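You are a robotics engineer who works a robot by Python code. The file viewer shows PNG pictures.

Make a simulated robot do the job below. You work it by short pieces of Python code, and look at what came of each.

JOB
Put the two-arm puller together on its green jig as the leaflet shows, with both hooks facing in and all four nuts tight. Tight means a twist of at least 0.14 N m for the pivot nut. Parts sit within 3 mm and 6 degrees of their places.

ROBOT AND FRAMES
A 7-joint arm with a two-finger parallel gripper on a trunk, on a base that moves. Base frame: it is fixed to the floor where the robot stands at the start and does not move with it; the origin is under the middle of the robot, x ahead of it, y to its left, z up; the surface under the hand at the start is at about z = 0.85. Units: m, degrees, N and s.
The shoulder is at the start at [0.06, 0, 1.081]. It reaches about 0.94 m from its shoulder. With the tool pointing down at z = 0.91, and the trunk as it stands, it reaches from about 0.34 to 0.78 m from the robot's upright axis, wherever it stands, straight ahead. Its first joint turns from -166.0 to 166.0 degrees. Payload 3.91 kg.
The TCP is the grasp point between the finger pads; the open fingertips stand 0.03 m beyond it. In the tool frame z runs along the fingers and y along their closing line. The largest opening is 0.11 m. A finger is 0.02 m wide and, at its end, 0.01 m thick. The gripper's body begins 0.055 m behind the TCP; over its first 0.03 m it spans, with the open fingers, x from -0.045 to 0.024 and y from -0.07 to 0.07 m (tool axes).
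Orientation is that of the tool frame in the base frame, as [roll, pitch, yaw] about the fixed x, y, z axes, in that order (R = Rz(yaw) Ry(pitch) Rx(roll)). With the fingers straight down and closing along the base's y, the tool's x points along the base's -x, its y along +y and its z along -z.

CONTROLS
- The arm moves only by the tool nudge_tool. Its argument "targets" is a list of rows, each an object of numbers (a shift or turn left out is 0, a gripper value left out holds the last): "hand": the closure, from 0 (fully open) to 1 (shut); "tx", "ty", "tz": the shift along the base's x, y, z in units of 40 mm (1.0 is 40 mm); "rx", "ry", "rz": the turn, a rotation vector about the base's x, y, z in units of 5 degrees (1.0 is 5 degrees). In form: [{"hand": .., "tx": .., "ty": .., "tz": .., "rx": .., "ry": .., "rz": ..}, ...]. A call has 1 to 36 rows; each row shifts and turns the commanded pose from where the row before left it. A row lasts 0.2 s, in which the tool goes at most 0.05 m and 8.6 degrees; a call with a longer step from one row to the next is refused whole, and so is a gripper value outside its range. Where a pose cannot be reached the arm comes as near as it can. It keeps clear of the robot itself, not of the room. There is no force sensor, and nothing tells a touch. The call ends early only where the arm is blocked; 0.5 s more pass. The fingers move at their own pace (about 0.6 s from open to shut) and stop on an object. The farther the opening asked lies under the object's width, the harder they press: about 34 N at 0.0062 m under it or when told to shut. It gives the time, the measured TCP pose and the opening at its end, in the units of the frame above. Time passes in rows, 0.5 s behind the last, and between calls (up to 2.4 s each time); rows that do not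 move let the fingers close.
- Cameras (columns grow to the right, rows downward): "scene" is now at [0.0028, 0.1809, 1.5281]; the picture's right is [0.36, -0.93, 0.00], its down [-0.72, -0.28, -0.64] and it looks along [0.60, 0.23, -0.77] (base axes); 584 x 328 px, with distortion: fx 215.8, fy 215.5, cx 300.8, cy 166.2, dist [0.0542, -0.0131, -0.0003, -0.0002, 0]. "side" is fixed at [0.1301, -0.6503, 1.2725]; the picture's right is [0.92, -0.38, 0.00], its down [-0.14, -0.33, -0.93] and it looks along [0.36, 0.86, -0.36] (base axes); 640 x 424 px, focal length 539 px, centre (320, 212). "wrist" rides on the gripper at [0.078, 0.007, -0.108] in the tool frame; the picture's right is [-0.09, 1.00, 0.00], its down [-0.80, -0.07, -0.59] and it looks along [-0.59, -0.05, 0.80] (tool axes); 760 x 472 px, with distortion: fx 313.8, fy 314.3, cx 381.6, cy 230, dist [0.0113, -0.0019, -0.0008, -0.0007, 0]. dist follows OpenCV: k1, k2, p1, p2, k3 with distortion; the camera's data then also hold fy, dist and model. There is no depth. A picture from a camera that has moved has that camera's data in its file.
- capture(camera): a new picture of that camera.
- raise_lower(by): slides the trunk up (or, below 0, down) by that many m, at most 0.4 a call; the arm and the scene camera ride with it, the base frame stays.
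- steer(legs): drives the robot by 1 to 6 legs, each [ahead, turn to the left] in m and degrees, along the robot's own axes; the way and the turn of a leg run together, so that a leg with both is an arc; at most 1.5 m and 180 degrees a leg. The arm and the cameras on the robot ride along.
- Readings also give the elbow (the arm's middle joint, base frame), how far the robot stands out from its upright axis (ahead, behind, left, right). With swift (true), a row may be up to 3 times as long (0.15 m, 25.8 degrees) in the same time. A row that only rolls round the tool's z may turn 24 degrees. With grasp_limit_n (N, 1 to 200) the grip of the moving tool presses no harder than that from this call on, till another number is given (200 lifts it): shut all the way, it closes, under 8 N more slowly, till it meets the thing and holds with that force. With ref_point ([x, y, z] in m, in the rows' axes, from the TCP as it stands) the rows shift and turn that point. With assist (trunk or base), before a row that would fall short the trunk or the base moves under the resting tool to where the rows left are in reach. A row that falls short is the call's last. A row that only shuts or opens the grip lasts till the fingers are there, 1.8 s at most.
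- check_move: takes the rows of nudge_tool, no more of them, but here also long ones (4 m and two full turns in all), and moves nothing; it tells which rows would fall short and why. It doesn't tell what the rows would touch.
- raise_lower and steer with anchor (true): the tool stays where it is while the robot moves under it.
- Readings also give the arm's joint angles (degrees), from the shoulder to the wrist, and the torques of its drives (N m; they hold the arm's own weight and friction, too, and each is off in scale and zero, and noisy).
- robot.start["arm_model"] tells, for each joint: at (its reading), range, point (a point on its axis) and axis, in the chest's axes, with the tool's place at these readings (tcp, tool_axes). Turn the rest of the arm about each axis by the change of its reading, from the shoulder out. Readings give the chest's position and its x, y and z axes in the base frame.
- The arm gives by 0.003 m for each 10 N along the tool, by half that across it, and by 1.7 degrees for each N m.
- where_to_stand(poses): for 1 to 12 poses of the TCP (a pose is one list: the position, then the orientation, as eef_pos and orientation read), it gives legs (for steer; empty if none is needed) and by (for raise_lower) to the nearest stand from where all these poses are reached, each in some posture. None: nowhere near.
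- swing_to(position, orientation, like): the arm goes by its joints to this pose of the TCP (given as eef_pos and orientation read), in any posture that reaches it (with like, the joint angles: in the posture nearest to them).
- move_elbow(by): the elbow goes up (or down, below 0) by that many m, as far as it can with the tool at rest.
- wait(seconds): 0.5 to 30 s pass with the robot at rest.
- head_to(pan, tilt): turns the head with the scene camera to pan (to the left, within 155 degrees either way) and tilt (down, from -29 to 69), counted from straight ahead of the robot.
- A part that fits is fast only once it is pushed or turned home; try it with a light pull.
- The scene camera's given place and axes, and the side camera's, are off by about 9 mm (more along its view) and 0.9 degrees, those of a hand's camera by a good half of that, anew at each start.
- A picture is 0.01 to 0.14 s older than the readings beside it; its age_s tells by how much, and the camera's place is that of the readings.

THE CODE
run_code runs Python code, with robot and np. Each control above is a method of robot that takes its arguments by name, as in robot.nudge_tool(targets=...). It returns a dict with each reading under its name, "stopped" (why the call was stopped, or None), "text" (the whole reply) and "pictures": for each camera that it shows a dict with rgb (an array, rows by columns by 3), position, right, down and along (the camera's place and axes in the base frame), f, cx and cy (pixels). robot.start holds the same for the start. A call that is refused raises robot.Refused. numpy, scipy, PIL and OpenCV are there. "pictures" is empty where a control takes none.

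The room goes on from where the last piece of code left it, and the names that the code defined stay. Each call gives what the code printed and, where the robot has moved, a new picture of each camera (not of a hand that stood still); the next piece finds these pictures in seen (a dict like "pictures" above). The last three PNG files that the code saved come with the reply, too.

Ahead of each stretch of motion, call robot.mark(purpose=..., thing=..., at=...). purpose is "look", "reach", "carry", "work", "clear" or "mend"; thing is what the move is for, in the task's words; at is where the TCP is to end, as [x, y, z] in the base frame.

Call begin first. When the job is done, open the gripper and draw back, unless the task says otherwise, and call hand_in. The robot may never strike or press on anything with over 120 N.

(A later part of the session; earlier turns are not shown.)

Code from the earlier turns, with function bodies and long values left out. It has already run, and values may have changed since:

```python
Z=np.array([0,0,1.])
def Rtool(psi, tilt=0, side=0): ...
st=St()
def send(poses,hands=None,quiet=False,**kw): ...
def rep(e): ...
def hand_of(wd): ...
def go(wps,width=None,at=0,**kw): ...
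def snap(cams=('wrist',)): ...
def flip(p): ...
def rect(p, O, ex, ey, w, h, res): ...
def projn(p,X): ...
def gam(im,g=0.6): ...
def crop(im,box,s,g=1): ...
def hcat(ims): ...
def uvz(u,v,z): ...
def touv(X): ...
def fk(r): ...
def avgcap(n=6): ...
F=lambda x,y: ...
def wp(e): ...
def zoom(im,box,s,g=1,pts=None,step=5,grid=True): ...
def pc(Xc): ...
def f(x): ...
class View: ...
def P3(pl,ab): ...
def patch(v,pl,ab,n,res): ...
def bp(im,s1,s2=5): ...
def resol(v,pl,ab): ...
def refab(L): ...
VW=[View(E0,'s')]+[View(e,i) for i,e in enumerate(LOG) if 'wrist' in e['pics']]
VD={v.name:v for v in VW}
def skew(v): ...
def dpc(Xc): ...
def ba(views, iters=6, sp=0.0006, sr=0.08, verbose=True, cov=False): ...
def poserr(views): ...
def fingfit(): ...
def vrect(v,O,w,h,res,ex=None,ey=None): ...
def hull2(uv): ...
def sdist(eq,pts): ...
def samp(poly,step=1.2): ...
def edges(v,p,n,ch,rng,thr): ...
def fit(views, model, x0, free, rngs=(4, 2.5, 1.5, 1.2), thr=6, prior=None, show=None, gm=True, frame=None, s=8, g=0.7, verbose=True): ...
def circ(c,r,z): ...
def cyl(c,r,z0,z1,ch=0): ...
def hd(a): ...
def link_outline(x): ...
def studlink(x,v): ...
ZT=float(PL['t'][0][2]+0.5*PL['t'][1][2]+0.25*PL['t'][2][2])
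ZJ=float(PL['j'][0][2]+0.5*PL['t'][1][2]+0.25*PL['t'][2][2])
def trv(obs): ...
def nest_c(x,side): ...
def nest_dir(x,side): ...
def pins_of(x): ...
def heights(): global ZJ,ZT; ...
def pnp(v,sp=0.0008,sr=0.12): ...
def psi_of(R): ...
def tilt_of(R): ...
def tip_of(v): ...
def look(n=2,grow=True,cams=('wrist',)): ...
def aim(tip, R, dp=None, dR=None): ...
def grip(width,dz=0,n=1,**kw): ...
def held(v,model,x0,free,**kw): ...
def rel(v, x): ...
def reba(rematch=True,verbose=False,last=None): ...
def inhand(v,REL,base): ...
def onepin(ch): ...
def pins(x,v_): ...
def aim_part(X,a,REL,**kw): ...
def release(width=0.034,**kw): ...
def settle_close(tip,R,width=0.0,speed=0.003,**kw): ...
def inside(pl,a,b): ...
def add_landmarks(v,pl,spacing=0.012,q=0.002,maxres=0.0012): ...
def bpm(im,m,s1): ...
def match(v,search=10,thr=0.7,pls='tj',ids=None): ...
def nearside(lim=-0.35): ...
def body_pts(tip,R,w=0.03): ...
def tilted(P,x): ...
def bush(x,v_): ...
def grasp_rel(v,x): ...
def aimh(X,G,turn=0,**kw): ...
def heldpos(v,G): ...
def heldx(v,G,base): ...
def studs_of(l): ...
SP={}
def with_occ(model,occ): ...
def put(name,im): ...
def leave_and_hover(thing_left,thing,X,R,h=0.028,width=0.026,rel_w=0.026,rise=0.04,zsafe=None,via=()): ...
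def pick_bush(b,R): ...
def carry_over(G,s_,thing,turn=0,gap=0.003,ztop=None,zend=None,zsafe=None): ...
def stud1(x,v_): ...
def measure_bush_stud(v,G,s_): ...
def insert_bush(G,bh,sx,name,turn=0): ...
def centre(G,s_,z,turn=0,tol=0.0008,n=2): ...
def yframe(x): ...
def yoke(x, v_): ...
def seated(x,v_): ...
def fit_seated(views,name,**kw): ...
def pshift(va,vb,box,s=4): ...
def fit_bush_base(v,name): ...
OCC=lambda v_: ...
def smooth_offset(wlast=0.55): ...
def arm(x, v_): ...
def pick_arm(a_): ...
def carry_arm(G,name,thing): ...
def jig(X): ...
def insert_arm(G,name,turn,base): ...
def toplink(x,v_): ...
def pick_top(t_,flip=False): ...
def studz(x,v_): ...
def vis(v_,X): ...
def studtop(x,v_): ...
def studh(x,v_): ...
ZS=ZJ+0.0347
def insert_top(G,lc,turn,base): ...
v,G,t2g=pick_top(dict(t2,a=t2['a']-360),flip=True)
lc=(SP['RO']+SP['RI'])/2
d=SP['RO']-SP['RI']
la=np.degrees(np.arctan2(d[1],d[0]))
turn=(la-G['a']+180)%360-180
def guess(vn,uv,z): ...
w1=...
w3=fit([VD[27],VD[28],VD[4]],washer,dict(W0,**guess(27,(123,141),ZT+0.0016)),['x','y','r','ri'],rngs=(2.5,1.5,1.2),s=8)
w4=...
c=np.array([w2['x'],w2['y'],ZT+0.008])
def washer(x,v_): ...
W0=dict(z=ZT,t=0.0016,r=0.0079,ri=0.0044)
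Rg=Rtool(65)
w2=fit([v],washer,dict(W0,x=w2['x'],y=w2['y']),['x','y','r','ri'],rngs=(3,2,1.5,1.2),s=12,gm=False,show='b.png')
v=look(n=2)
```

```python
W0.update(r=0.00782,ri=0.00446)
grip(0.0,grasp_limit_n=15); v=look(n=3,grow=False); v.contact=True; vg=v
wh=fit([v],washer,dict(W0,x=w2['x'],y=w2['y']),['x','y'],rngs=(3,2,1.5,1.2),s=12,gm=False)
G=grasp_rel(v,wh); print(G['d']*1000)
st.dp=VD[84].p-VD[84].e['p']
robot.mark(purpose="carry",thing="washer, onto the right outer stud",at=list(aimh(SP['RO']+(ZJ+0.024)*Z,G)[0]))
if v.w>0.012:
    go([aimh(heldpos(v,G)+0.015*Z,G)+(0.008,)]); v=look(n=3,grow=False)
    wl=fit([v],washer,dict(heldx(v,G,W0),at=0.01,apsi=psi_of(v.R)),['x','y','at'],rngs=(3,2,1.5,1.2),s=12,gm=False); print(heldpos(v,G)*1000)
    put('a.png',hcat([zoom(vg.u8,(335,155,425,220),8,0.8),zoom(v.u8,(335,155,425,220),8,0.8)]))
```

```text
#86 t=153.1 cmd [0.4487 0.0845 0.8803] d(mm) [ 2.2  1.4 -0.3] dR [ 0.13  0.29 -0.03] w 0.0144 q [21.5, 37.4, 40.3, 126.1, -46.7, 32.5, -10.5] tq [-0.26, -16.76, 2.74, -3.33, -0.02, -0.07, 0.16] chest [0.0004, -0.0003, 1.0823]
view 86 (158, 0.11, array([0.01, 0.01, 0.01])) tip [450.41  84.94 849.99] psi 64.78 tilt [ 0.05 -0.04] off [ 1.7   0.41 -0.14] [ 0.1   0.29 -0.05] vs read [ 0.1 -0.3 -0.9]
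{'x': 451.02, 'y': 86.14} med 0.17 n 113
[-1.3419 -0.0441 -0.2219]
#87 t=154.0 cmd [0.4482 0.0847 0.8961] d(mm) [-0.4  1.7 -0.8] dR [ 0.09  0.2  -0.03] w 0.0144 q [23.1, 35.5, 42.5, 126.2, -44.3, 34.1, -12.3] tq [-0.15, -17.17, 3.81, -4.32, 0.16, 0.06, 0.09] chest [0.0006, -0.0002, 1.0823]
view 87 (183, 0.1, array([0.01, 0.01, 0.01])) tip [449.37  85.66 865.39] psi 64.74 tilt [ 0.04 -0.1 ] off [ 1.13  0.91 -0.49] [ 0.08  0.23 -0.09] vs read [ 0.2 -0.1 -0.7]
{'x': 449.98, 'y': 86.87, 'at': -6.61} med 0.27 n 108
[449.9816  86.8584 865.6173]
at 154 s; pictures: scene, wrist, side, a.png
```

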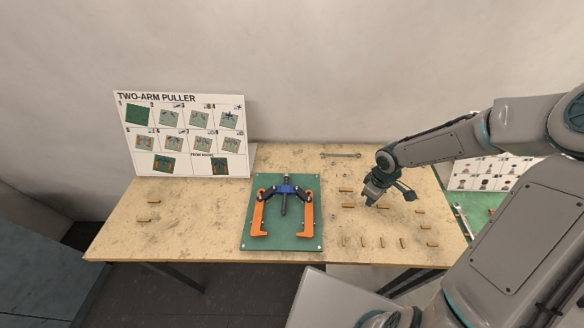

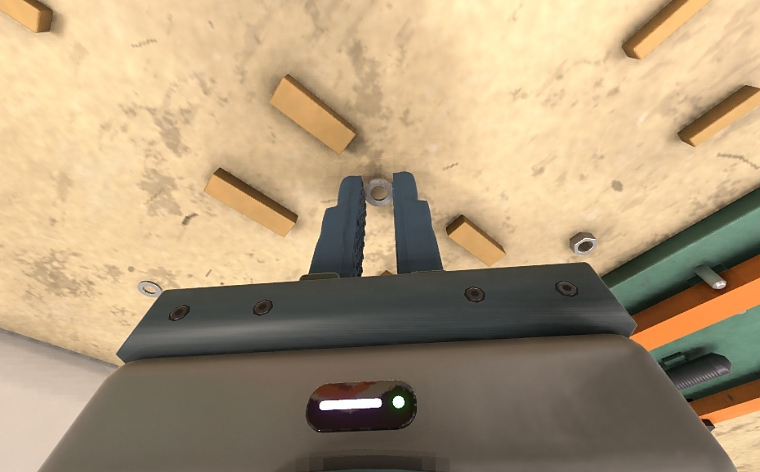

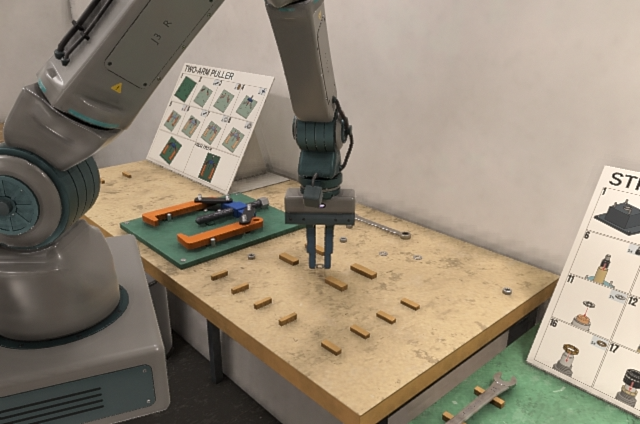

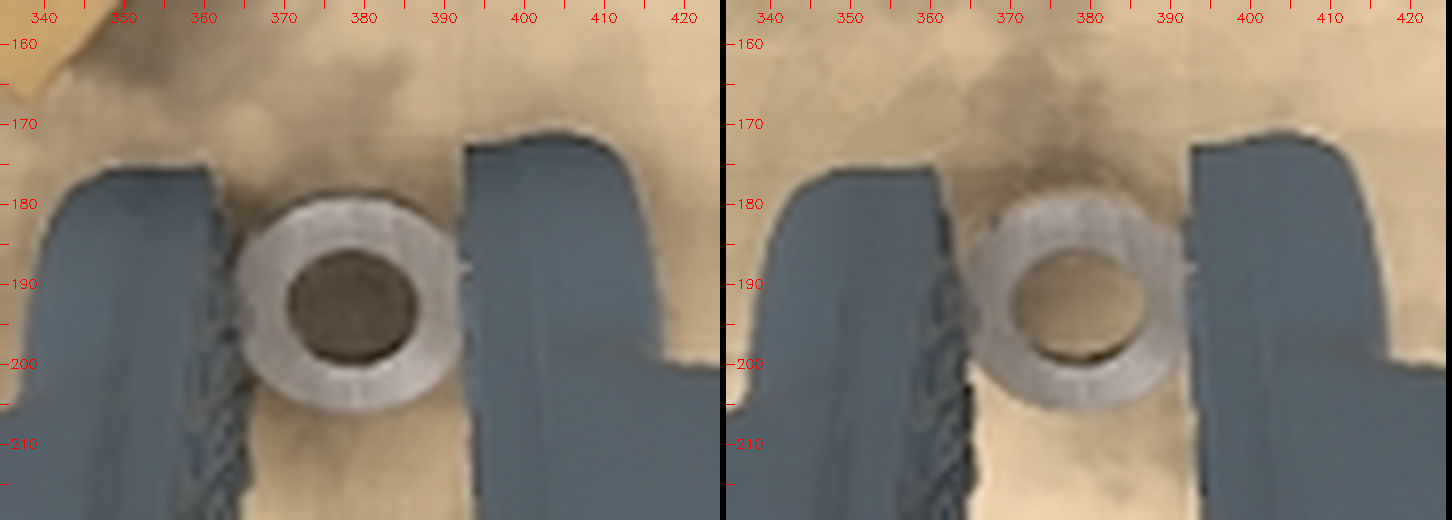

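```python
q=fit([VD[85]],washer,dict(W0,x=w2['x'],y=w2['y']),['x','y','r','ri'],rngs=(2,1.5,1.2),s=12,gm=False)
def endsonly(v_,p,n): return np.abs(n[:,1])>0.55
q2=fit([VD[85]],washer,dict(q,keep=endsonly),['x','y','z'],rngs=(2,1.5,1.2),s=12,gm=False)
q3=fit([VD[86]],washer,dict(q,x=wh['x'],y=wh['y'],keep=endsonly),['x','y','z'],rngs=(2,1.5,1.2),s=12,gm=False)
r_=robot.capture(camera='side'); sd=np.mean([robot.capture(camera='side')['pictures']['side']['rgb'].astype(float) for _ in range(4)],0).round().astype(np.uint8)
put('a.png',hcat([zoom(sd,(300,245,345,285),16,0.8),q3['_im']]))
```

```text
{'x': 450.43, 'y': 84.69, 'r': 7.87, 'ri': 4.41} med 0.09 n 118
{'x': 450.46, 'y': 84.75, 'z': 850.1} med 0.08 n 93
{'x': 451.06, 'y': 86.15, 'z': 850.18} med 0.12 n 94
at 154 s; pictures: a.png
```

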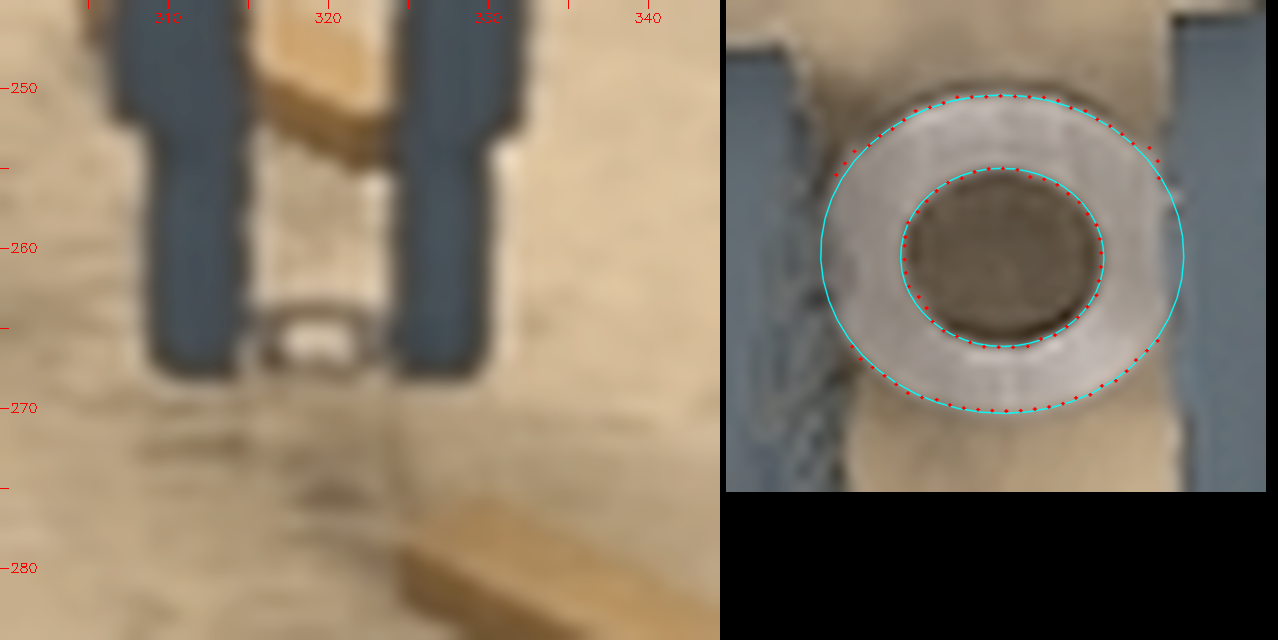

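```python
def studz(x,v_):
    c=(x['x'],x['y']); r=0.00385
    return [(np.vstack([circ(c,r,x['z0']),circ(c,r,ZS-0.0014),circ(c,r-0.0009,ZS)]),'any')]
def topdisc(x,v_): return [(circ((x['x'],x['y']),x['r'],x['zs']),'any')]
ims=[]
for nm,vn in (('RO',82),('RI',82),('LO',75),('LI',75),('LO',79)):
    q=fit([VD[vn]],studz,dict(x=SP[nm][0],y=SP[nm][1],z0=ZJ+0.024),['x','y'],rngs=(2.5,1.5,1.2),s=10,gm=False); ims.append(q['_im']); print(nm,SP[nm]*1000)
    if vn!=79: SP[nm]=0.3*SP[nm]+0.7*np.array([q['x'],q['y'],0])
put('b.png',hcat(ims))
def carry_small(G,name,thing,turn=0,gap=0.0025,zend=0.024,dp=None,dR=None,zs=None):
    v=st.v; s_=SP[name]; kw=dict(dp=dp,dR=dR); zs=ZS+0.014 if zs is None else zs
    robot.mark(purpose="carry",thing=thing,at=list(aimh(s_+(ZJ+zend)*Z,G,turn)[0]))
    X1=heldpos(v,G); X1[2]=zs+0.003
    go([aimh(X1,G),aimh(s_+zs*Z,G,turn,**kw),aimh(s_+(ZS+gap)*Z,G,turn,**kw)+(0.008,)],blend=0.015)
    v=look(n=4); print('hover',(heldpos(v,G)-s_-ZS*Z)*1000); return v
v=carry_small(G,'RO',"washer, onto the right outer stud",dp=np.array([0.0012,0.001,-0.001]))
def check_washer(v,G,name):
    h=heldx(v,G,W0); wh=fit([v],washer,dict(h,keep=endsonly),['x','y'],rngs=(1.5,1.2),s=12,gm=False); print('held',h['x']*1000,h['y']*1000)
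    occ=lambda v_:[(cyl((h['x'],h['y']),0.008,h['z'],h['z']+0.0016),None)]
    sx=fit([v],with_occ(studz,occ),dict(x=SP[name][0],y=SP[name][1],z0=ZJ+0.024),['x','y'],rngs=(2,1.5,1.2),s=12,gm=False); print('map',SP[name]*1000)
    put('a.png',hcat([zoom(v.u8,(345,150,415,220),10,0.8),wh['_im'],sx['_im']])); return wh,sx
wh,sx=check_washer(v,G,'RO')
```

```text
{'x': 374.89, 'y': 283.99} med 0.24 n 59
RO [374.98 283.8    0.  ]
{'x': 400.43, 'y': 338.53} med 0.14 n 45
RI [400.3  338.15   0.  ]
{'x': 319.99, 'y': 439.61} med 0.3 n 59
LO [320.15 439.65   0.  ]
{'x': 373.07, 'y': 414.4} med 0.09 n 42
LI [374.1  413.28   0.  ]
{'x': 320.08, 'y': 439.31} med 0.17 n 47
LO [320.036  439.6193   0.    ]
#88 t=156.2 cmd [0.3731 0.2817 0.9304] d(mm) [ 1.   0.6 -1.3] dR [ 0.12  0.23 -0.07] w 0.0144 q [-4.0, 34.3, 46.7, 121.2, -39.1, 40.6, 12.0] tq [-0.12, -17.98, 3.85, -4.74, 0.0, -0.12, 0.14] chest [0.0006, -0.0001, 1.0818]
view 88 (186, 0.08, array([0.02, 0.02, 0.02])) tip [374.02 282.4  898.78] psi 64.80 tilt [ 0.05 -0.06] off [ 0.91  0.66 -1.44] [ 0.08  0.22 -0.07] vs read [ 0.   0.4 -0.3]
hover [-0.2793 -0.3415  2.0611]
{'x': 374.67, 'y': 283.77} med 0.29 n 75
held 374.6344748233949 283.59111162448016
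{'x': 374.69, 'y': 283.23} med 0.11 n 13
map [374.9137 283.9326   0.    ]
at 156 s; pictures: scene, wrist, side, b.png, a.png
```

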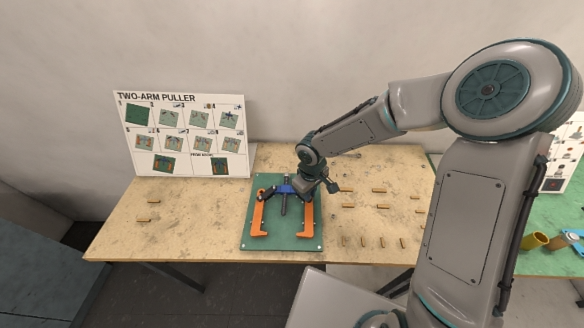

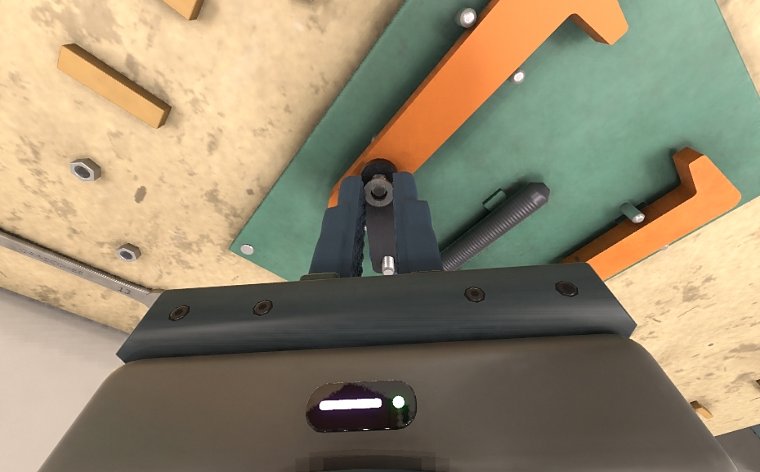

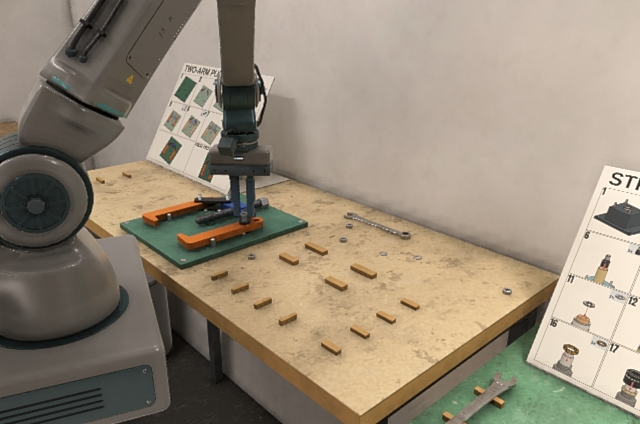

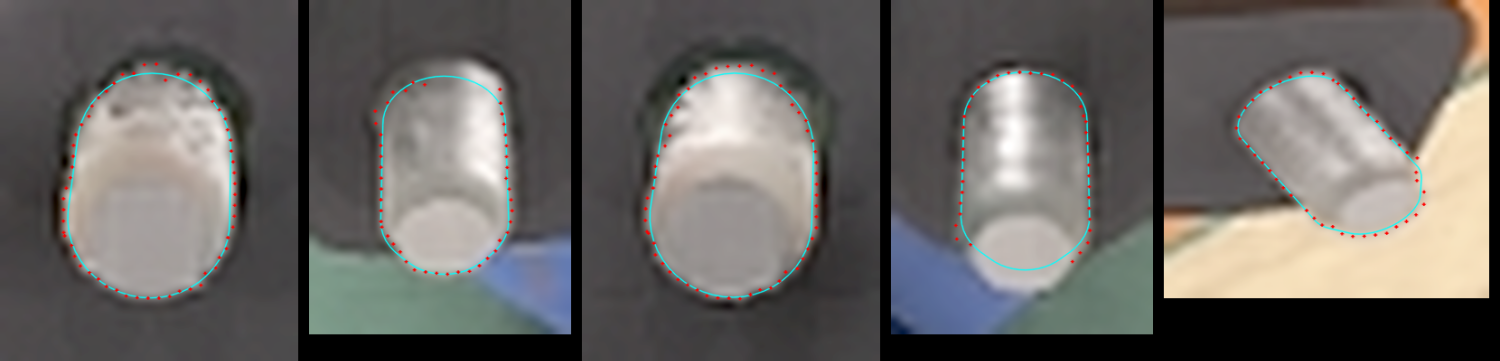

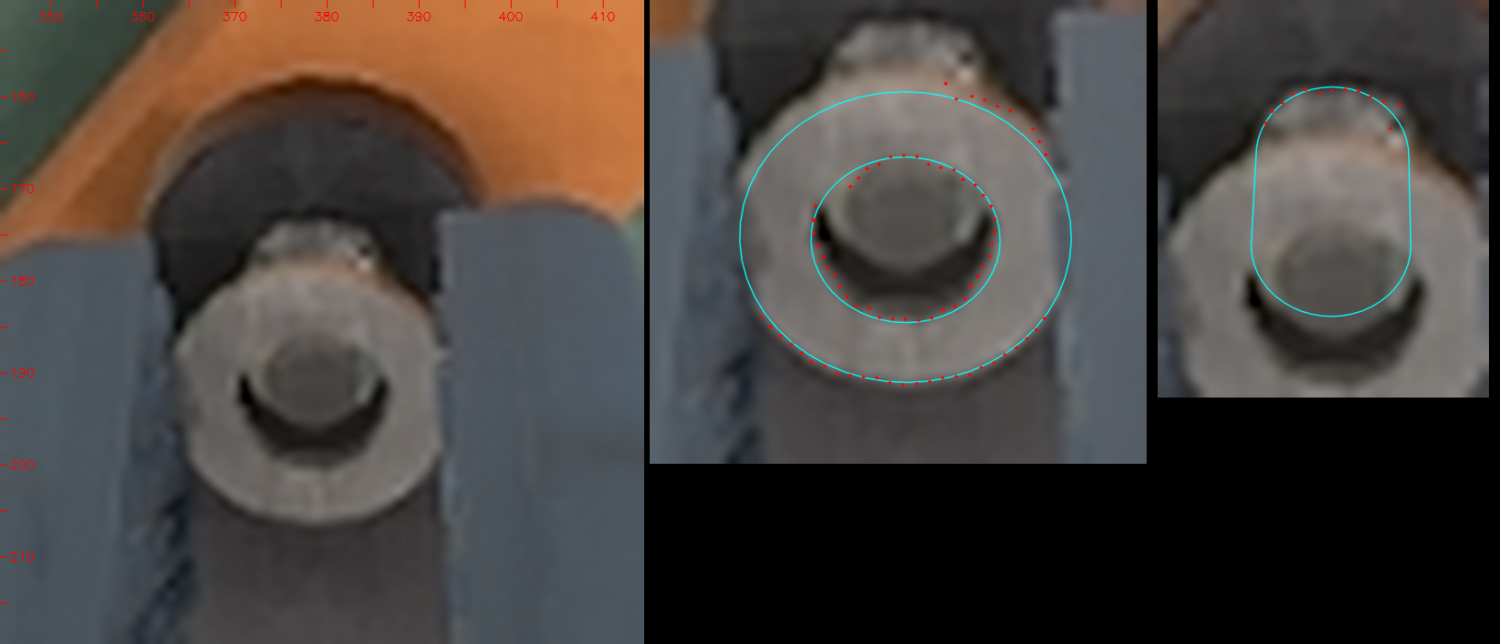

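```python
def farside(lim=0.25):
    k=nearside(lim); return lambda v_,p,n: ~k(v_,p,n)
def studz(x,v_):
    c=(x['x'],x['y']); r=0.00385
    return [(np.vstack([circ(c,r,x['z0']),circ(c,r,ZS-0.0014),circ(c,r-0.0009,ZS)]),'any',farside(0.3))]
for nm,vn,x0 in (('LI',75,(0.3739,0.4134)),('LO',75,SP['LO']),('RO',82,SP['RO']),('RI',82,SP['RI'])):
    q=fit([VD[vn]],studz,dict(x=x0[0],y=x0[1],z0=ZJ+0.024),['x','y'],rngs=(2,1.5,1.2),s=10,gm=False); SP[nm]=np.array([q['x'],q['y'],0])
print(np.linalg.norm(SP['LI']-SP['LO']),np.linalg.norm(SP['RI']-SP['RO']))
def insert_washer(G,name,turn=0):
    v1=st.v; s_=SP[name]; smooth_offset(0.75)
    if np.linalg.norm((heldpos(v1,G)-s_)[:2])>0.0007: v1=centre(G,s_,ZS+0.0014,turn,tol=0.0007,n=1); smooth_offset(0.6)
    go([aimh(s_+(ZS+0.0008)*Z,G,turn)+(0.0012,),aimh(s_+(ZS-0.0045)*Z,G,turn)+(0.0016,)]); v=look(n=3,grow=False); d=(heldpos(v,G)-s_-(ZS-0.0045)*Z)*1000; print('started',d)
    put('a.png',hcat([zoom(v1.u8,(345,150,415,220),10,0.8),zoom(v.u8,(345,150,415,220),10,0.8)]))
    return v
v=insert_washer(G,'RO')
```

```text
{'x': 374.48, 'y': 413.55} med 0.14 n 37
{'x': 320.05, 'y': 439.57} med 0.21 n 43
{'x': 374.93, 'y': 284.01} med 0.2 n 43
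{'x': 400.44, 'y': 338.54} med 0.11 n 38
0.06032584102365886 0.060201533810898496
#89 t=157.5 cmd [0.3737 0.2822 0.9235] d(mm) [ 1.5  0.7 -1.2] dR [ 0.12  0.22 -0.05] w 0.0144 q [-4.8, 35.1, 45.7, 121.1, -39.9, 39.9, 12.7] tq [-0.71, -17.5, 3.61, -4.82, -0.06, -0.16, 0.15] chest [0.0006, -0.0001, 1.0818]
view 89 (199, 0.08, array([0.02, 0.01, 0.02])) tip [375.11 282.96 892.12] psi 64.73 tilt [ 0.06 -0.07] off [ 1.41  0.68 -1.18] [ 0.08  0.19 -0.11] vs read [-0.1  0.2 -0.6]
started [ 0.7851  0.1392 -0.0972]
at 158 s; pictures: scene, wrist, side, a.png
```

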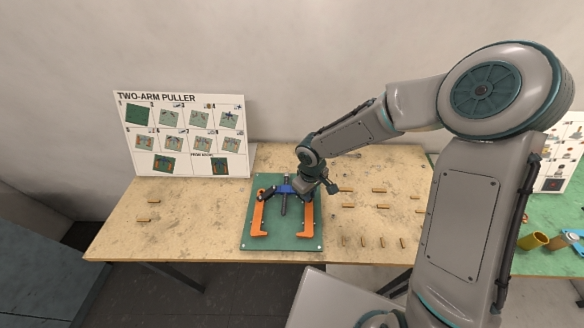

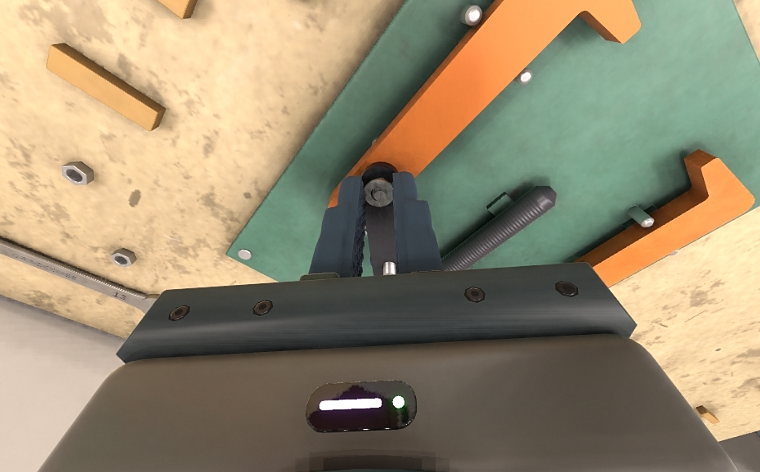

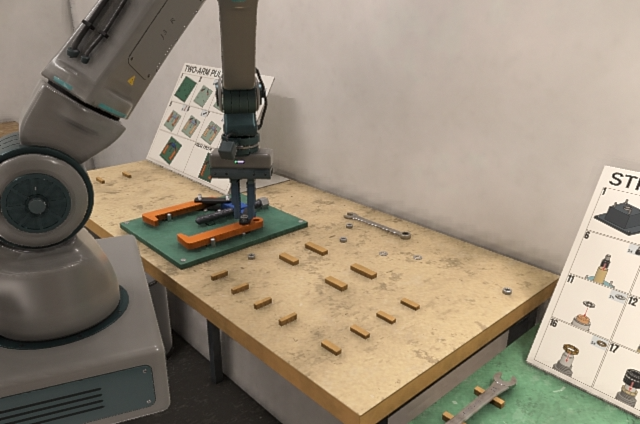

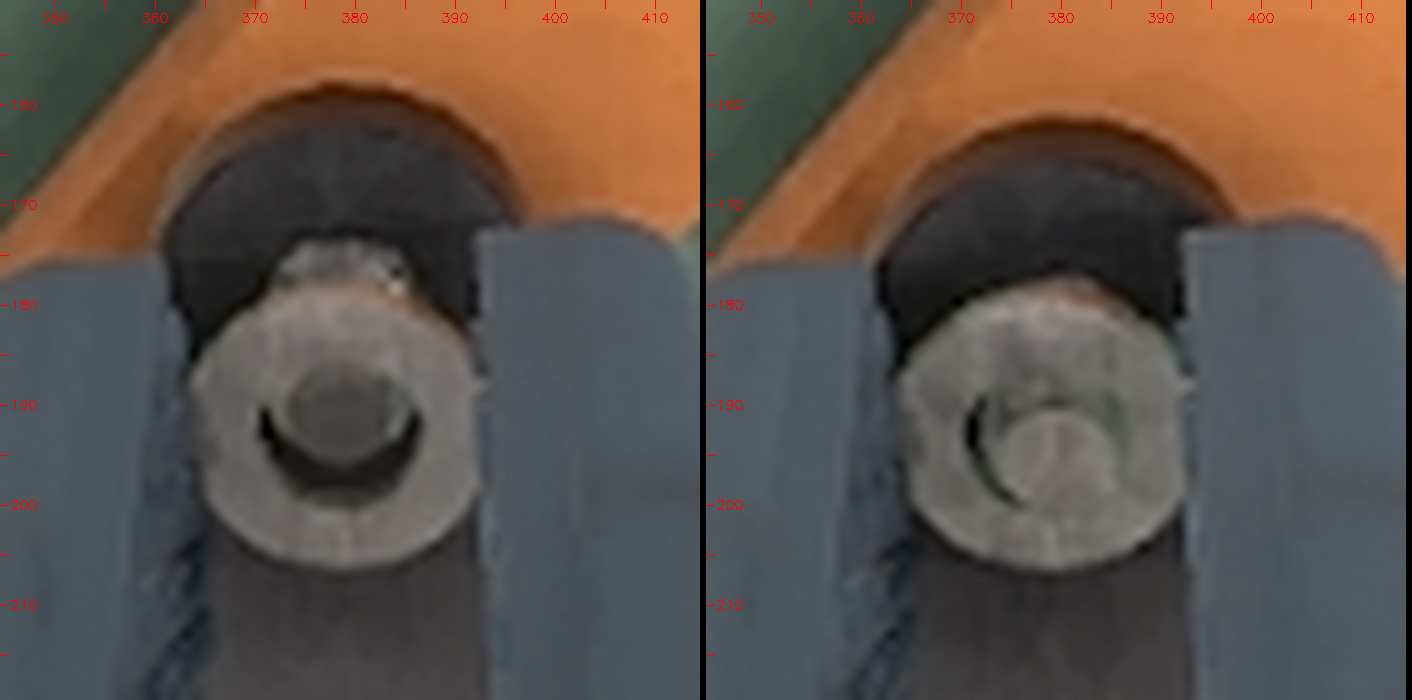

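```python
def finish_washer(G,name,turn=0):
    smooth_offset(); go([aimh(SP[name]+(ZJ+0.024+0.0004)*Z,G,turn)+(0.003,)],quiet=True); v=look(n=2,grow=False); v.contact=True
    print('down',(heldpos(v,G)-SP[name]-(ZJ+0.024)*Z)*1000); return v
def pick_washer(w_,Rg):
    v=st.v; w_=fit([v],washer,dict(W0,x=w_['x'],y=w_['y']),['x','y'],rngs=(3,2,1.5,1.2),s=12,gm=False)
    if w_['_rms']>0.3: put('a.png',w_['_im']); return None,None
    smooth_offset(0.8); free=st.dp.copy()
    go([aim(np.array([w_['x'],w_['y'],ZT-0.0009]),Rg)+(0.006,)],quiet=True); v=look(n=2,grow=False); v.contact=True; h=tip_of(v)[2]-ZT; print('tip over bench',h*1000)
    grip(0.0,dz=-(h+0.0003) if h>0.0002 else 0,grasp_limit_n=15,quiet=True); v=look(n=3,grow=False); v.contact=True
    wh=fit([v],washer,dict(w_,keep=endsonly),['x','y'],rngs=(4,3,2,1.5,1.2),s=12,gm=False)
    G=grasp_rel(v,wh); G['im']=wh['_im']; G['rms']=wh['_rms']; print('in hand',G['d']*1000,v.w); st.dp=free
    return v,G
finish_washer(G,'RO')
Rg=Rtool(45)
v=leave_and_hover("washer on the right outer stud","second washer",(w3['x'],w3['y'],ZT),Rg,h=0.014,width=0.025,rel_w=0.024,rise=0.022,zsafe=0.9)
v,G=pick_washer(w3,Rg)
if G and v.w>0.013 and G['rms']<0.3:
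    v=carry_small(G,'RI',"washer, onto the right inner stud",dp=np.array([0.0009,0.0006,-0.001]))
    wh,sx=check_washer(v,G,'RI')
```

```text
view 90 (191, 0.08, array([0.02, 0.01, 0.02])) tip [375.01 283.2  886.64] psi 64.77 tilt [ 0.07 -0.08] off [ 1.6   0.94 -0.75] [ 0.1   0.16 -0.12] vs read [ 0.1  0.1 -0.9]
down [0.6884 0.3865 0.62  ]
#92 t=161.4 cmd [0.5869 0.1157 0.8952] d(mm) [ 1.7  0.3 -1.9] dR [0.1  0.3  0.38] w 0.024 q [14.0, 48.7, 38.1, 96.8, -38.1, 48.3, -4.6] tq [-0.52, -23.94, 4.65, -5.26, -0.01, -0.09, 0.16] chest [0.0007, -0.0001, 1.0821]
view 92 (198, 0.09, array([0.01, 0.01, 0.01])) tip [589.02 115.77 863.8 ] psi 45.51 tilt [0.1 0.1] off [ 2.13  0.02 -1.16] [0.2  0.26 0.39] vs read [-0.3 -0.6 -0.4]
{'x': 588.76, 'y': 116.54} med 0.22 n 110
view 93 (183, 0.09, array([0.01, 0.01, 0.01])) tip [589.37 117.12 850.12] psi 44.53 tilt [-0.36 -0.03] off [ 2.26  0.83 -0.13] [-0.16  0.22 -0.08] vs read [-0.4  0.2 -0.8]
tip over bench -0.09959196349551558
view 94 (184, 0.08, array([0.01, 0.01, 0.01])) tip [588.93 117.86 850.  ] psi 44.56 tilt [0.01 0.  ] off [ 1.84  1.36 -0.24] [ 0.22  0.26 -0.05] vs read [ 0.2  0.4 -0.8]
{'x': 588.25, 'y': 117.13} med 0.25 n 94
in hand [ 0.996  -0.0342 -0.2103] 0.0145
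#95 t=166.0 cmd [0.4002 0.3387 0.9304] d(mm) [ 1.2  0.9 -1. ] dR [ 0.06  0.26 -0.01] w 0.0144 q [-13.6, 39.0, 41.0, 109.2, -35.6, 45.4, 29.8] tq [-0.8, -20.34, 3.94, -5.43, 0.07, -0.15, 0.12] chest [0.0006, -0.0001, 1.0825]
view 95 (206, 0.06, array([0.02, 0.02, 0.02])) tip [402.07 339.36 899.45] psi 44.58 tilt [-0.13  0.01] off [ 1.85  0.77 -0.79] [ 0.07  0.26 -0.03] vs read [ 0.2 -0.  -0.3]
hover [0.9444 0.0919 2.7168]
{'x': 401.3, 'y': 338.66} med 0.25 n 76
held 401.3847771092204 338.63274946112455
Traceback (most recent call last):
  File "code78", line 21, in check_washer
    sx=fit([v],with_occ(studz,occ),dict(x=SP[name][0],y=SP[name][1],z0=ZJ+0.024),['x','y'],rngs=(2,1.5,1.2),s=12,gm=False); print('map',SP[name]*1000)
  File "code19", line 51, in fit
    so=least_squares(lambda d:res(z0+(d-10)*sc),np.full(len(free),10.),loss='cauchy',f_scale=0.4 if rng<2 else 1.0,diff_step=1e-3,max_nfev=25)
  File "code19", line 51, in <lambda>
    so=least_squares(lambda d:res(z0+(d-10)*sc),np.full(len(free),10.),loss='cauchy',f_scale=0.4 if rng<2 else 1.0,diff_step=1e-3,max_nfev=25)
                              ~~~^^^^^^^^^^^^^^
  File "code19", line 49, in res
    return np.concatenate(out)
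           ~~~~~~~~~~~~~~^^^^^
ValueError: need at least one array to concatenate
at 166 s; pictures: scene, wrist, side
```

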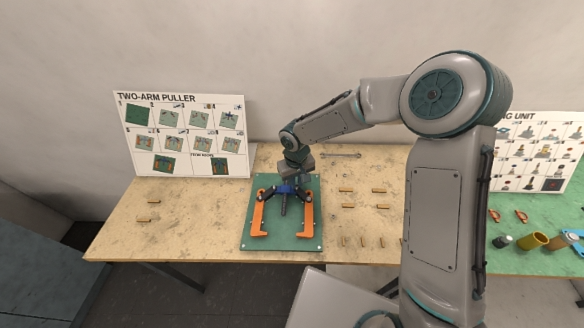

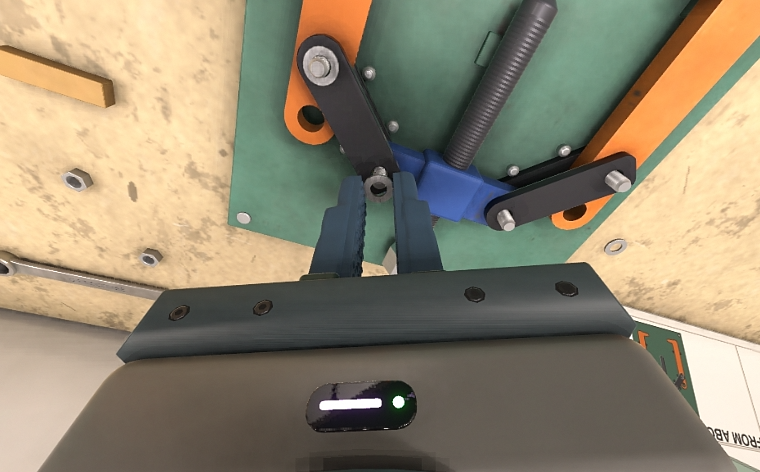

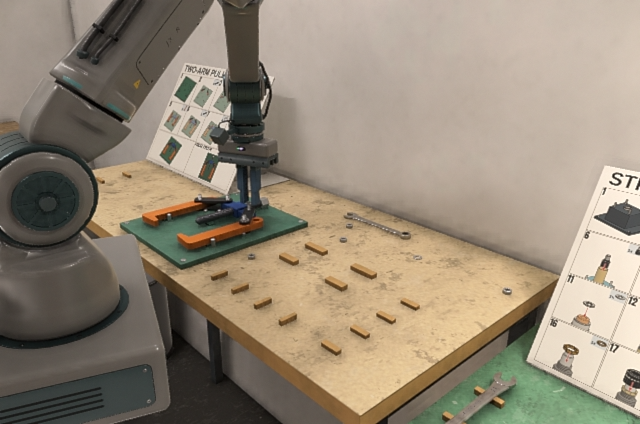

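```python
def refit_studs(v,names,z0=0.0256,w=0.5):
    for nm in names:
        try:
            q=fit([v],studz,dict(x=SP[nm][0],y=SP[nm][1],z0=ZJ+z0),['x','y'],rngs=(2,1.5,1.2),s=10,gm=False,verbose=False)
            n_=np.array([q['x'],q['y'],0]); print(nm,(n_[:2]*1000).round(2),'moved',((n_-SP[nm])[:2]*1000).round(2),round(q['_rms'],2),q['_n']); SP[nm]=(1-w)*SP[nm]+w*n_
        except Exception as ex: print(nm,'not fitted')
refit_studs(v,('RO','LI','LO'))
def check_washer(v,G):
    h=heldx(v,G,W0); wh=fit([v],washer,dict(h,keep=endsonly),['x','y'],rngs=(1.5,1.2),s=12,gm=False,verbose=False); s_=np.hypot(wh['x']-h['x'],wh['y']-h['y'])*1000; print('slip %.2f'%s_,round(wh['_rms'],2)); return s_
v=insert_washer(G,'RI'); check_washer(v,G)
```

```text
RO [374.47 284.16] moved [-0.46  0.15] 0.3 35
LI [374.32 413.75] moved [-0.16  0.2 ] 0.18 32
LO [319.96 439.58] moved [-0.09  0.01] 0.22 41
view 96 (202, 0.06, array([0.02, 0.02, 0.02])) tip [402.17 339.77 897.99] psi 44.57 tilt [-0.13 -0.01] off [ 2.37  1.2  -0.73] [-0.06  0.25 -0.02] vs read [-0.6  0.5 -0.7]
centred [ 1.0454  0.502  -0.1356]
#97 t=167.9 cmd [0.3994 0.3383 0.923 ] d(mm) [ 2.   1.9 -1.5] dR [-0.22  0.25  0.02] w 0.0144 q [-14.3, 39.7, 40.2, 109.4, -36.3, 44.4, 30.5] tq [-0.49, -20.35, 3.99, -5.24, 0.1, 0.0, 0.1] chest [0.0007, -0.0001, 1.0825]
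view 97 (182, 0.06, array([0.02, 0.02, 0.02])) tip [401.52 339.79 891.32] psi 44.55 tilt [-0.13 -0.01] off [ 2.14  1.51 -1.5 ] [-0.2   0.24 -0.04] vs read [-0.2 -0.2 -0.3]
started [ 0.3914  0.5295 -0.91  ]
slip 0.24 0.46
at 168 s; pictures: scene, wrist, side, a.png
```

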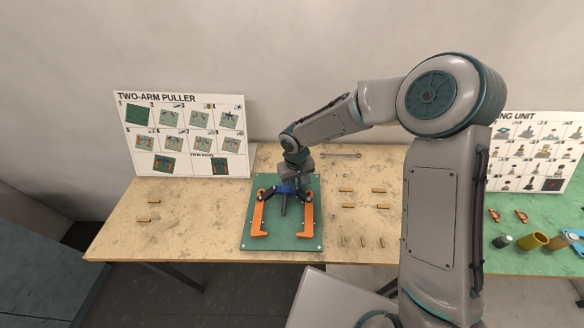

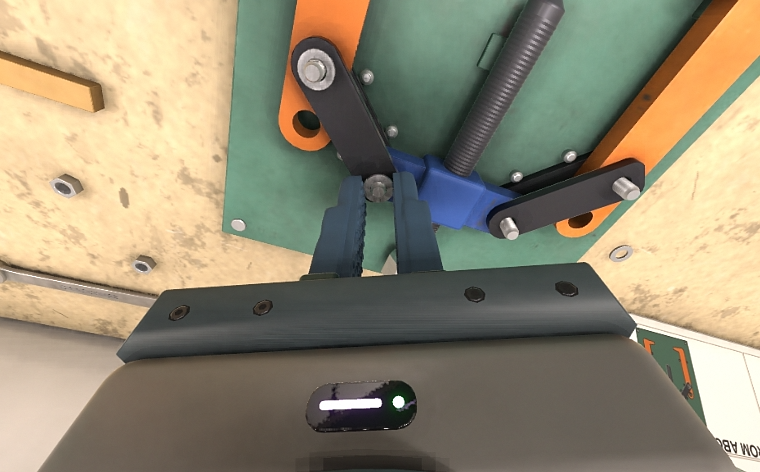

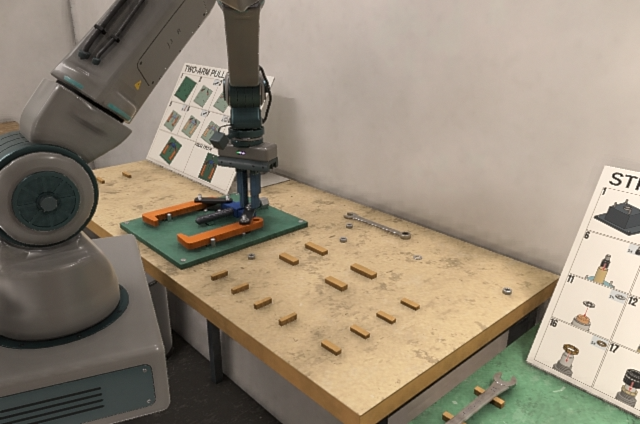

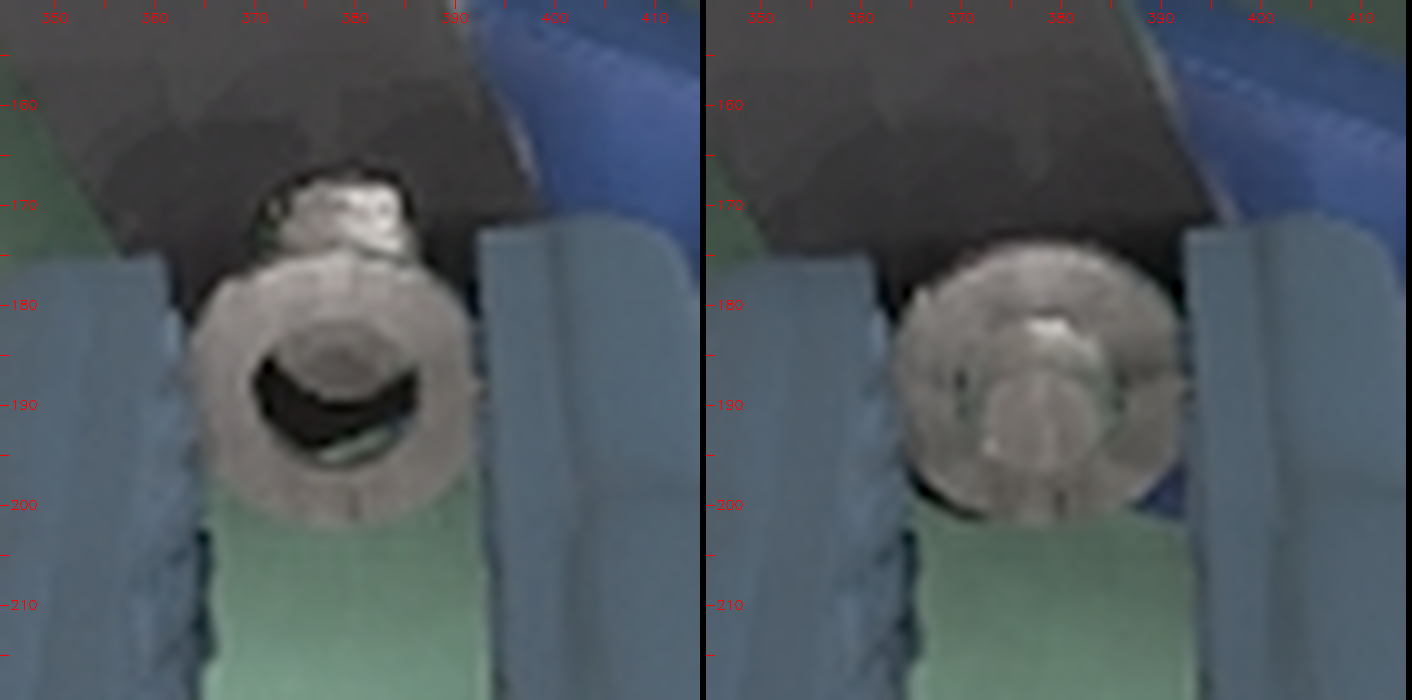

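```python
def smooth_offset(wlast=0.6):
    v=st.v; prev=[w_ for w_ in VW[-7:] if w_ is not v and not getattr(w_,'contact',False) and np.linalg.norm(w_.p-v.p)<0.07][-2:]
    o=v.p-v.e['p']; st.dp=o if not prev else wlast*o+(1-wlast)*np.mean([w_.p-w_.e['p'] for w_ in prev],0)
def free_offset():
    prev=[w_ for w_ in VW if not getattr(w_,'contact',False)][-3:]; return np.mean([w_.p-w_.e['p'] for w_ in prev],0)
finish_washer(G,'RI'); st.dp=free_offset()
Rg=Rtool(30)
v=leave_and_hover("washer on the right inner stud","third washer",(w4['x'],w4['y'],ZT),Rg,h=0.014,width=0.025,rel_w=0.024,rise=0.022,zsafe=0.9)
v,G=pick_washer(w4,Rg)
if G and v.w>0.013 and G['rms']<0.35:
    v=carry_small(G,'LI',"washer, onto the left inner stud",dp=free_offset())
    if check_washer(v,G)<0.4:
        refit_studs(v,('RO','RI','LO'))
        v=insert_washer(G,'LI'); check_washer(v,G)
```

```text
view 98 (175, 0.06, array([0.02, 0.02, 0.02])) tip [400.97 338.72 887.27] psi 44.51 tilt [ 0.57 -0.29] off [ 1.82  0.46 -0.37] [ 0.36 -0.05 -0.09] vs read [-0.3 -0.2  0.3]
down [-0.1549 -0.5504  1.2256]
#100 t=171.9 cmd [0.6366 0.078  0.8954] d(mm) [ 1.2  2.8 -1.3] dR [ 0.13 -0.06  0.21] w 0.0243 q [13.9, 52.3, 34.3, 86.4, -34.7, 52.3, 1.5] tq [-0.52, -26.01, 4.3, -5.74, -0.01, -0.14, 0.17] chest [0.0006, -0.0002, 1.0823]
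view 100 (163, 0.1, array([0.01, 0.01, 0.02])) tip [638.41  79.39 863.91] psi 30.28 tilt [-0.34  0.04] off [ 1.88  1.6  -1.31] [ 0.01 -0.01  0.19] vs read [-0.4 -0.3 -0.7]
{'x': 638.66, 'y': 79.11} med 0.15 n 110
view 101 (154, 0.1, array([0.01, 0.01, 0.01])) tip [638.08  78.34 850.16] psi 29.76 tilt [0.12 0.18] off [ 1.4   0.76 -0.47] [ 0.14  0.16 -0.05] vs read [-0.2  0.  -0.9]
tip over bench -0.05837271833031288
view 102 (159, 0.09, array([0.01, 0.01, 0.01])) tip [638.62  78.39 850.04] psi 29.71 tilt [0.07 0.17] off [ 1.92  0.85 -0.59] [ 0.09  0.15 -0.1 ] vs read [-0.1 -0.3 -1.1]
{'x': 640.34, 'y': 79.15} med 0.34 n 89
in hand [-1.8691 -0.1995 -0.1823] 0.0142
#103 t=177.4 cmd [0.3706 0.4114 0.9306] d(mm) [ 3.2  0.8 -0.8] dR [ 0.1   0.04 -0.01] w 0.0142 q [-26.0, 41.7, 36.9, 101.6, -32.4, 47.8, 48.6] tq [-0.15, -22.41, 4.07, -5.52, 0.14, -0.14, 0.08] chest [0.0006, -0.0002, 1.0827]
view 103 (192, 0.05, array([0.02, 0.03, 0.01])) tip [372.64 412.68 898.98] psi 29.73 tilt [0.08 0.14] off [ 2.08  1.22 -1.47] [ 0.09  0.12 -0.07] vs read [-0.6  0.3 -0.8]
hover [-0.0364 -0.2127  2.2155]
slip 0.15 0.37
RO [375.23 283.85] moved [ 0.53 -0.23] 0.22 49
RI [400.38 338.48] moved [-0.06 -0.06] 0.26 34
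LO [319.94 439.26] moved [-0.07 -0.31] 0.2 36
#104 t=178.5 cmd [0.3707 0.4116 0.9239] d(mm) [ 2.3  0.9 -0.1] dR [ 0.24 -0.03  0.02] w 0.0142 q [-26.3, 42.1, 36.5, 101.7, -32.8, 47.1, 48.9] tq [-1.01, -19.64, 3.47, -4.54, 0.19, 0.03, 0.16] chest [0.0006, -0.0002, 1.0828]
view 104 (188, 0.06, array([0.02, 0.03, 0.01])) tip [372.75 413.03 894.17] psi 29.72 tilt [0.17 0.05] off [2.1  1.3  0.45] [ 0.18  0.01 -0.06] vs read [-0.5  0.4 -0.5]
started [0.0762 0.1316 1.9159]
slip 0.16 0.42
at 179 s; pictures: scene, wrist, side, a.png
```

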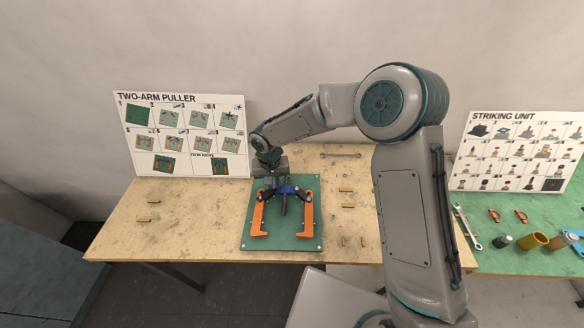

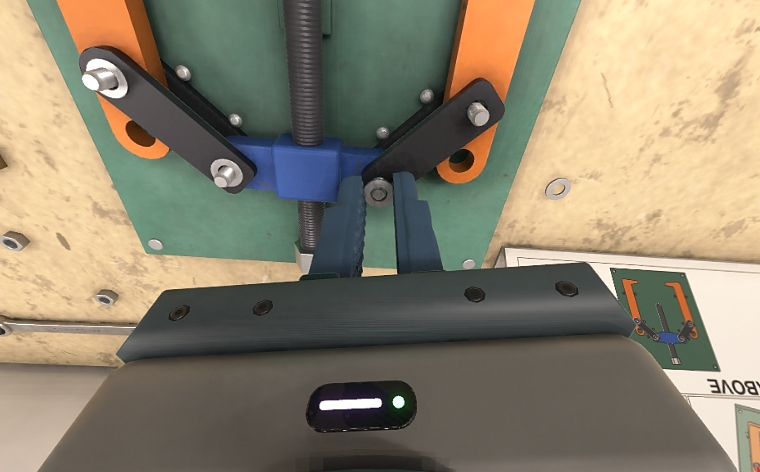

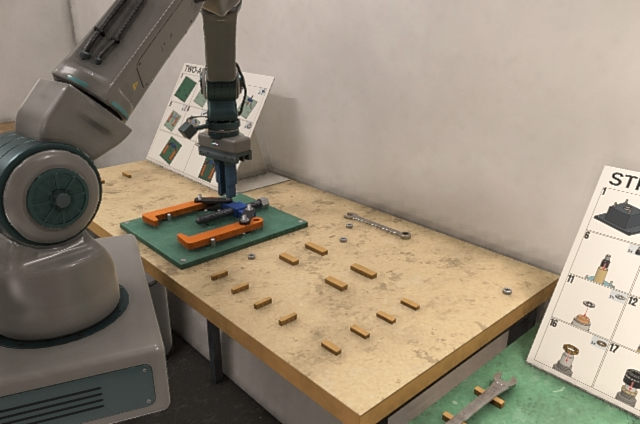

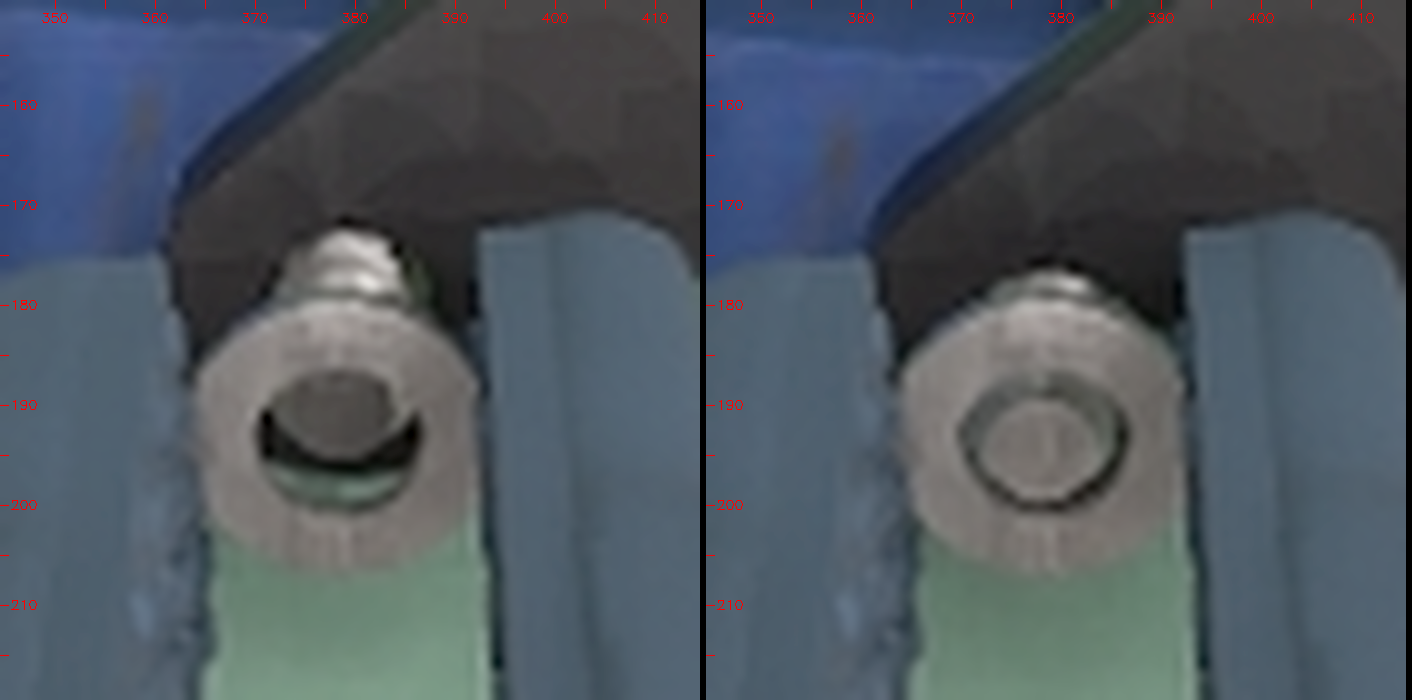

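```python
VD[104].contact=True
robot.mark(purpose="clear",thing="washer on the left inner stud",at=list(st.p+0.025*Z))
v1=v
e=grip(0.024,dz=0.0012); v=look(n=3,grow=False,cams=('wrist','side'))
put('a.png',hcat([zoom(v1.u8,(345,150,415,220),10,0.8),zoom(v.u8,(345,150,415,220),10,0.8)]))
q=fit([v],washer,dict(W0,x=SP['LI'][0],y=SP['LI'][1],z=ZJ+0.024,keep=nearside(0)),['z'],rngs=(4,3,2,1.5),s=12,gm=False,show='b.png'); print(q['z']-ZJ)
```

```text
#105 t=179.2 cmd [0.3707 0.4116 0.9251] d(mm) [ 1.4  1.1 -1.7] dR [ 0.15 -0.08  0.02] w 0.0242 q [-26.4, 42.1, 36.4, 101.9, -32.8, 47.0, 49.0] tq [-0.51, -21.53, 4.19, -5.91, 0.14, 0.03, 0.08] chest [0.0007, -0.0, 1.0827]
view 105 (180, 0.06, array([0.02, 0.03, 0.01])) tip [371.91 413.   893.23] psi 29.73 tilt [0.11 0.08] off [ 1.27  1.3  -1.7 ] [ 0.13  0.04 -0.06] vs read [-0.1  0.3 -0.7]
{'z': 884.94} med 0.29 n 56
0.02269414257481084
at 179 s; pictures: scene, wrist, side, a.png, b.png
```

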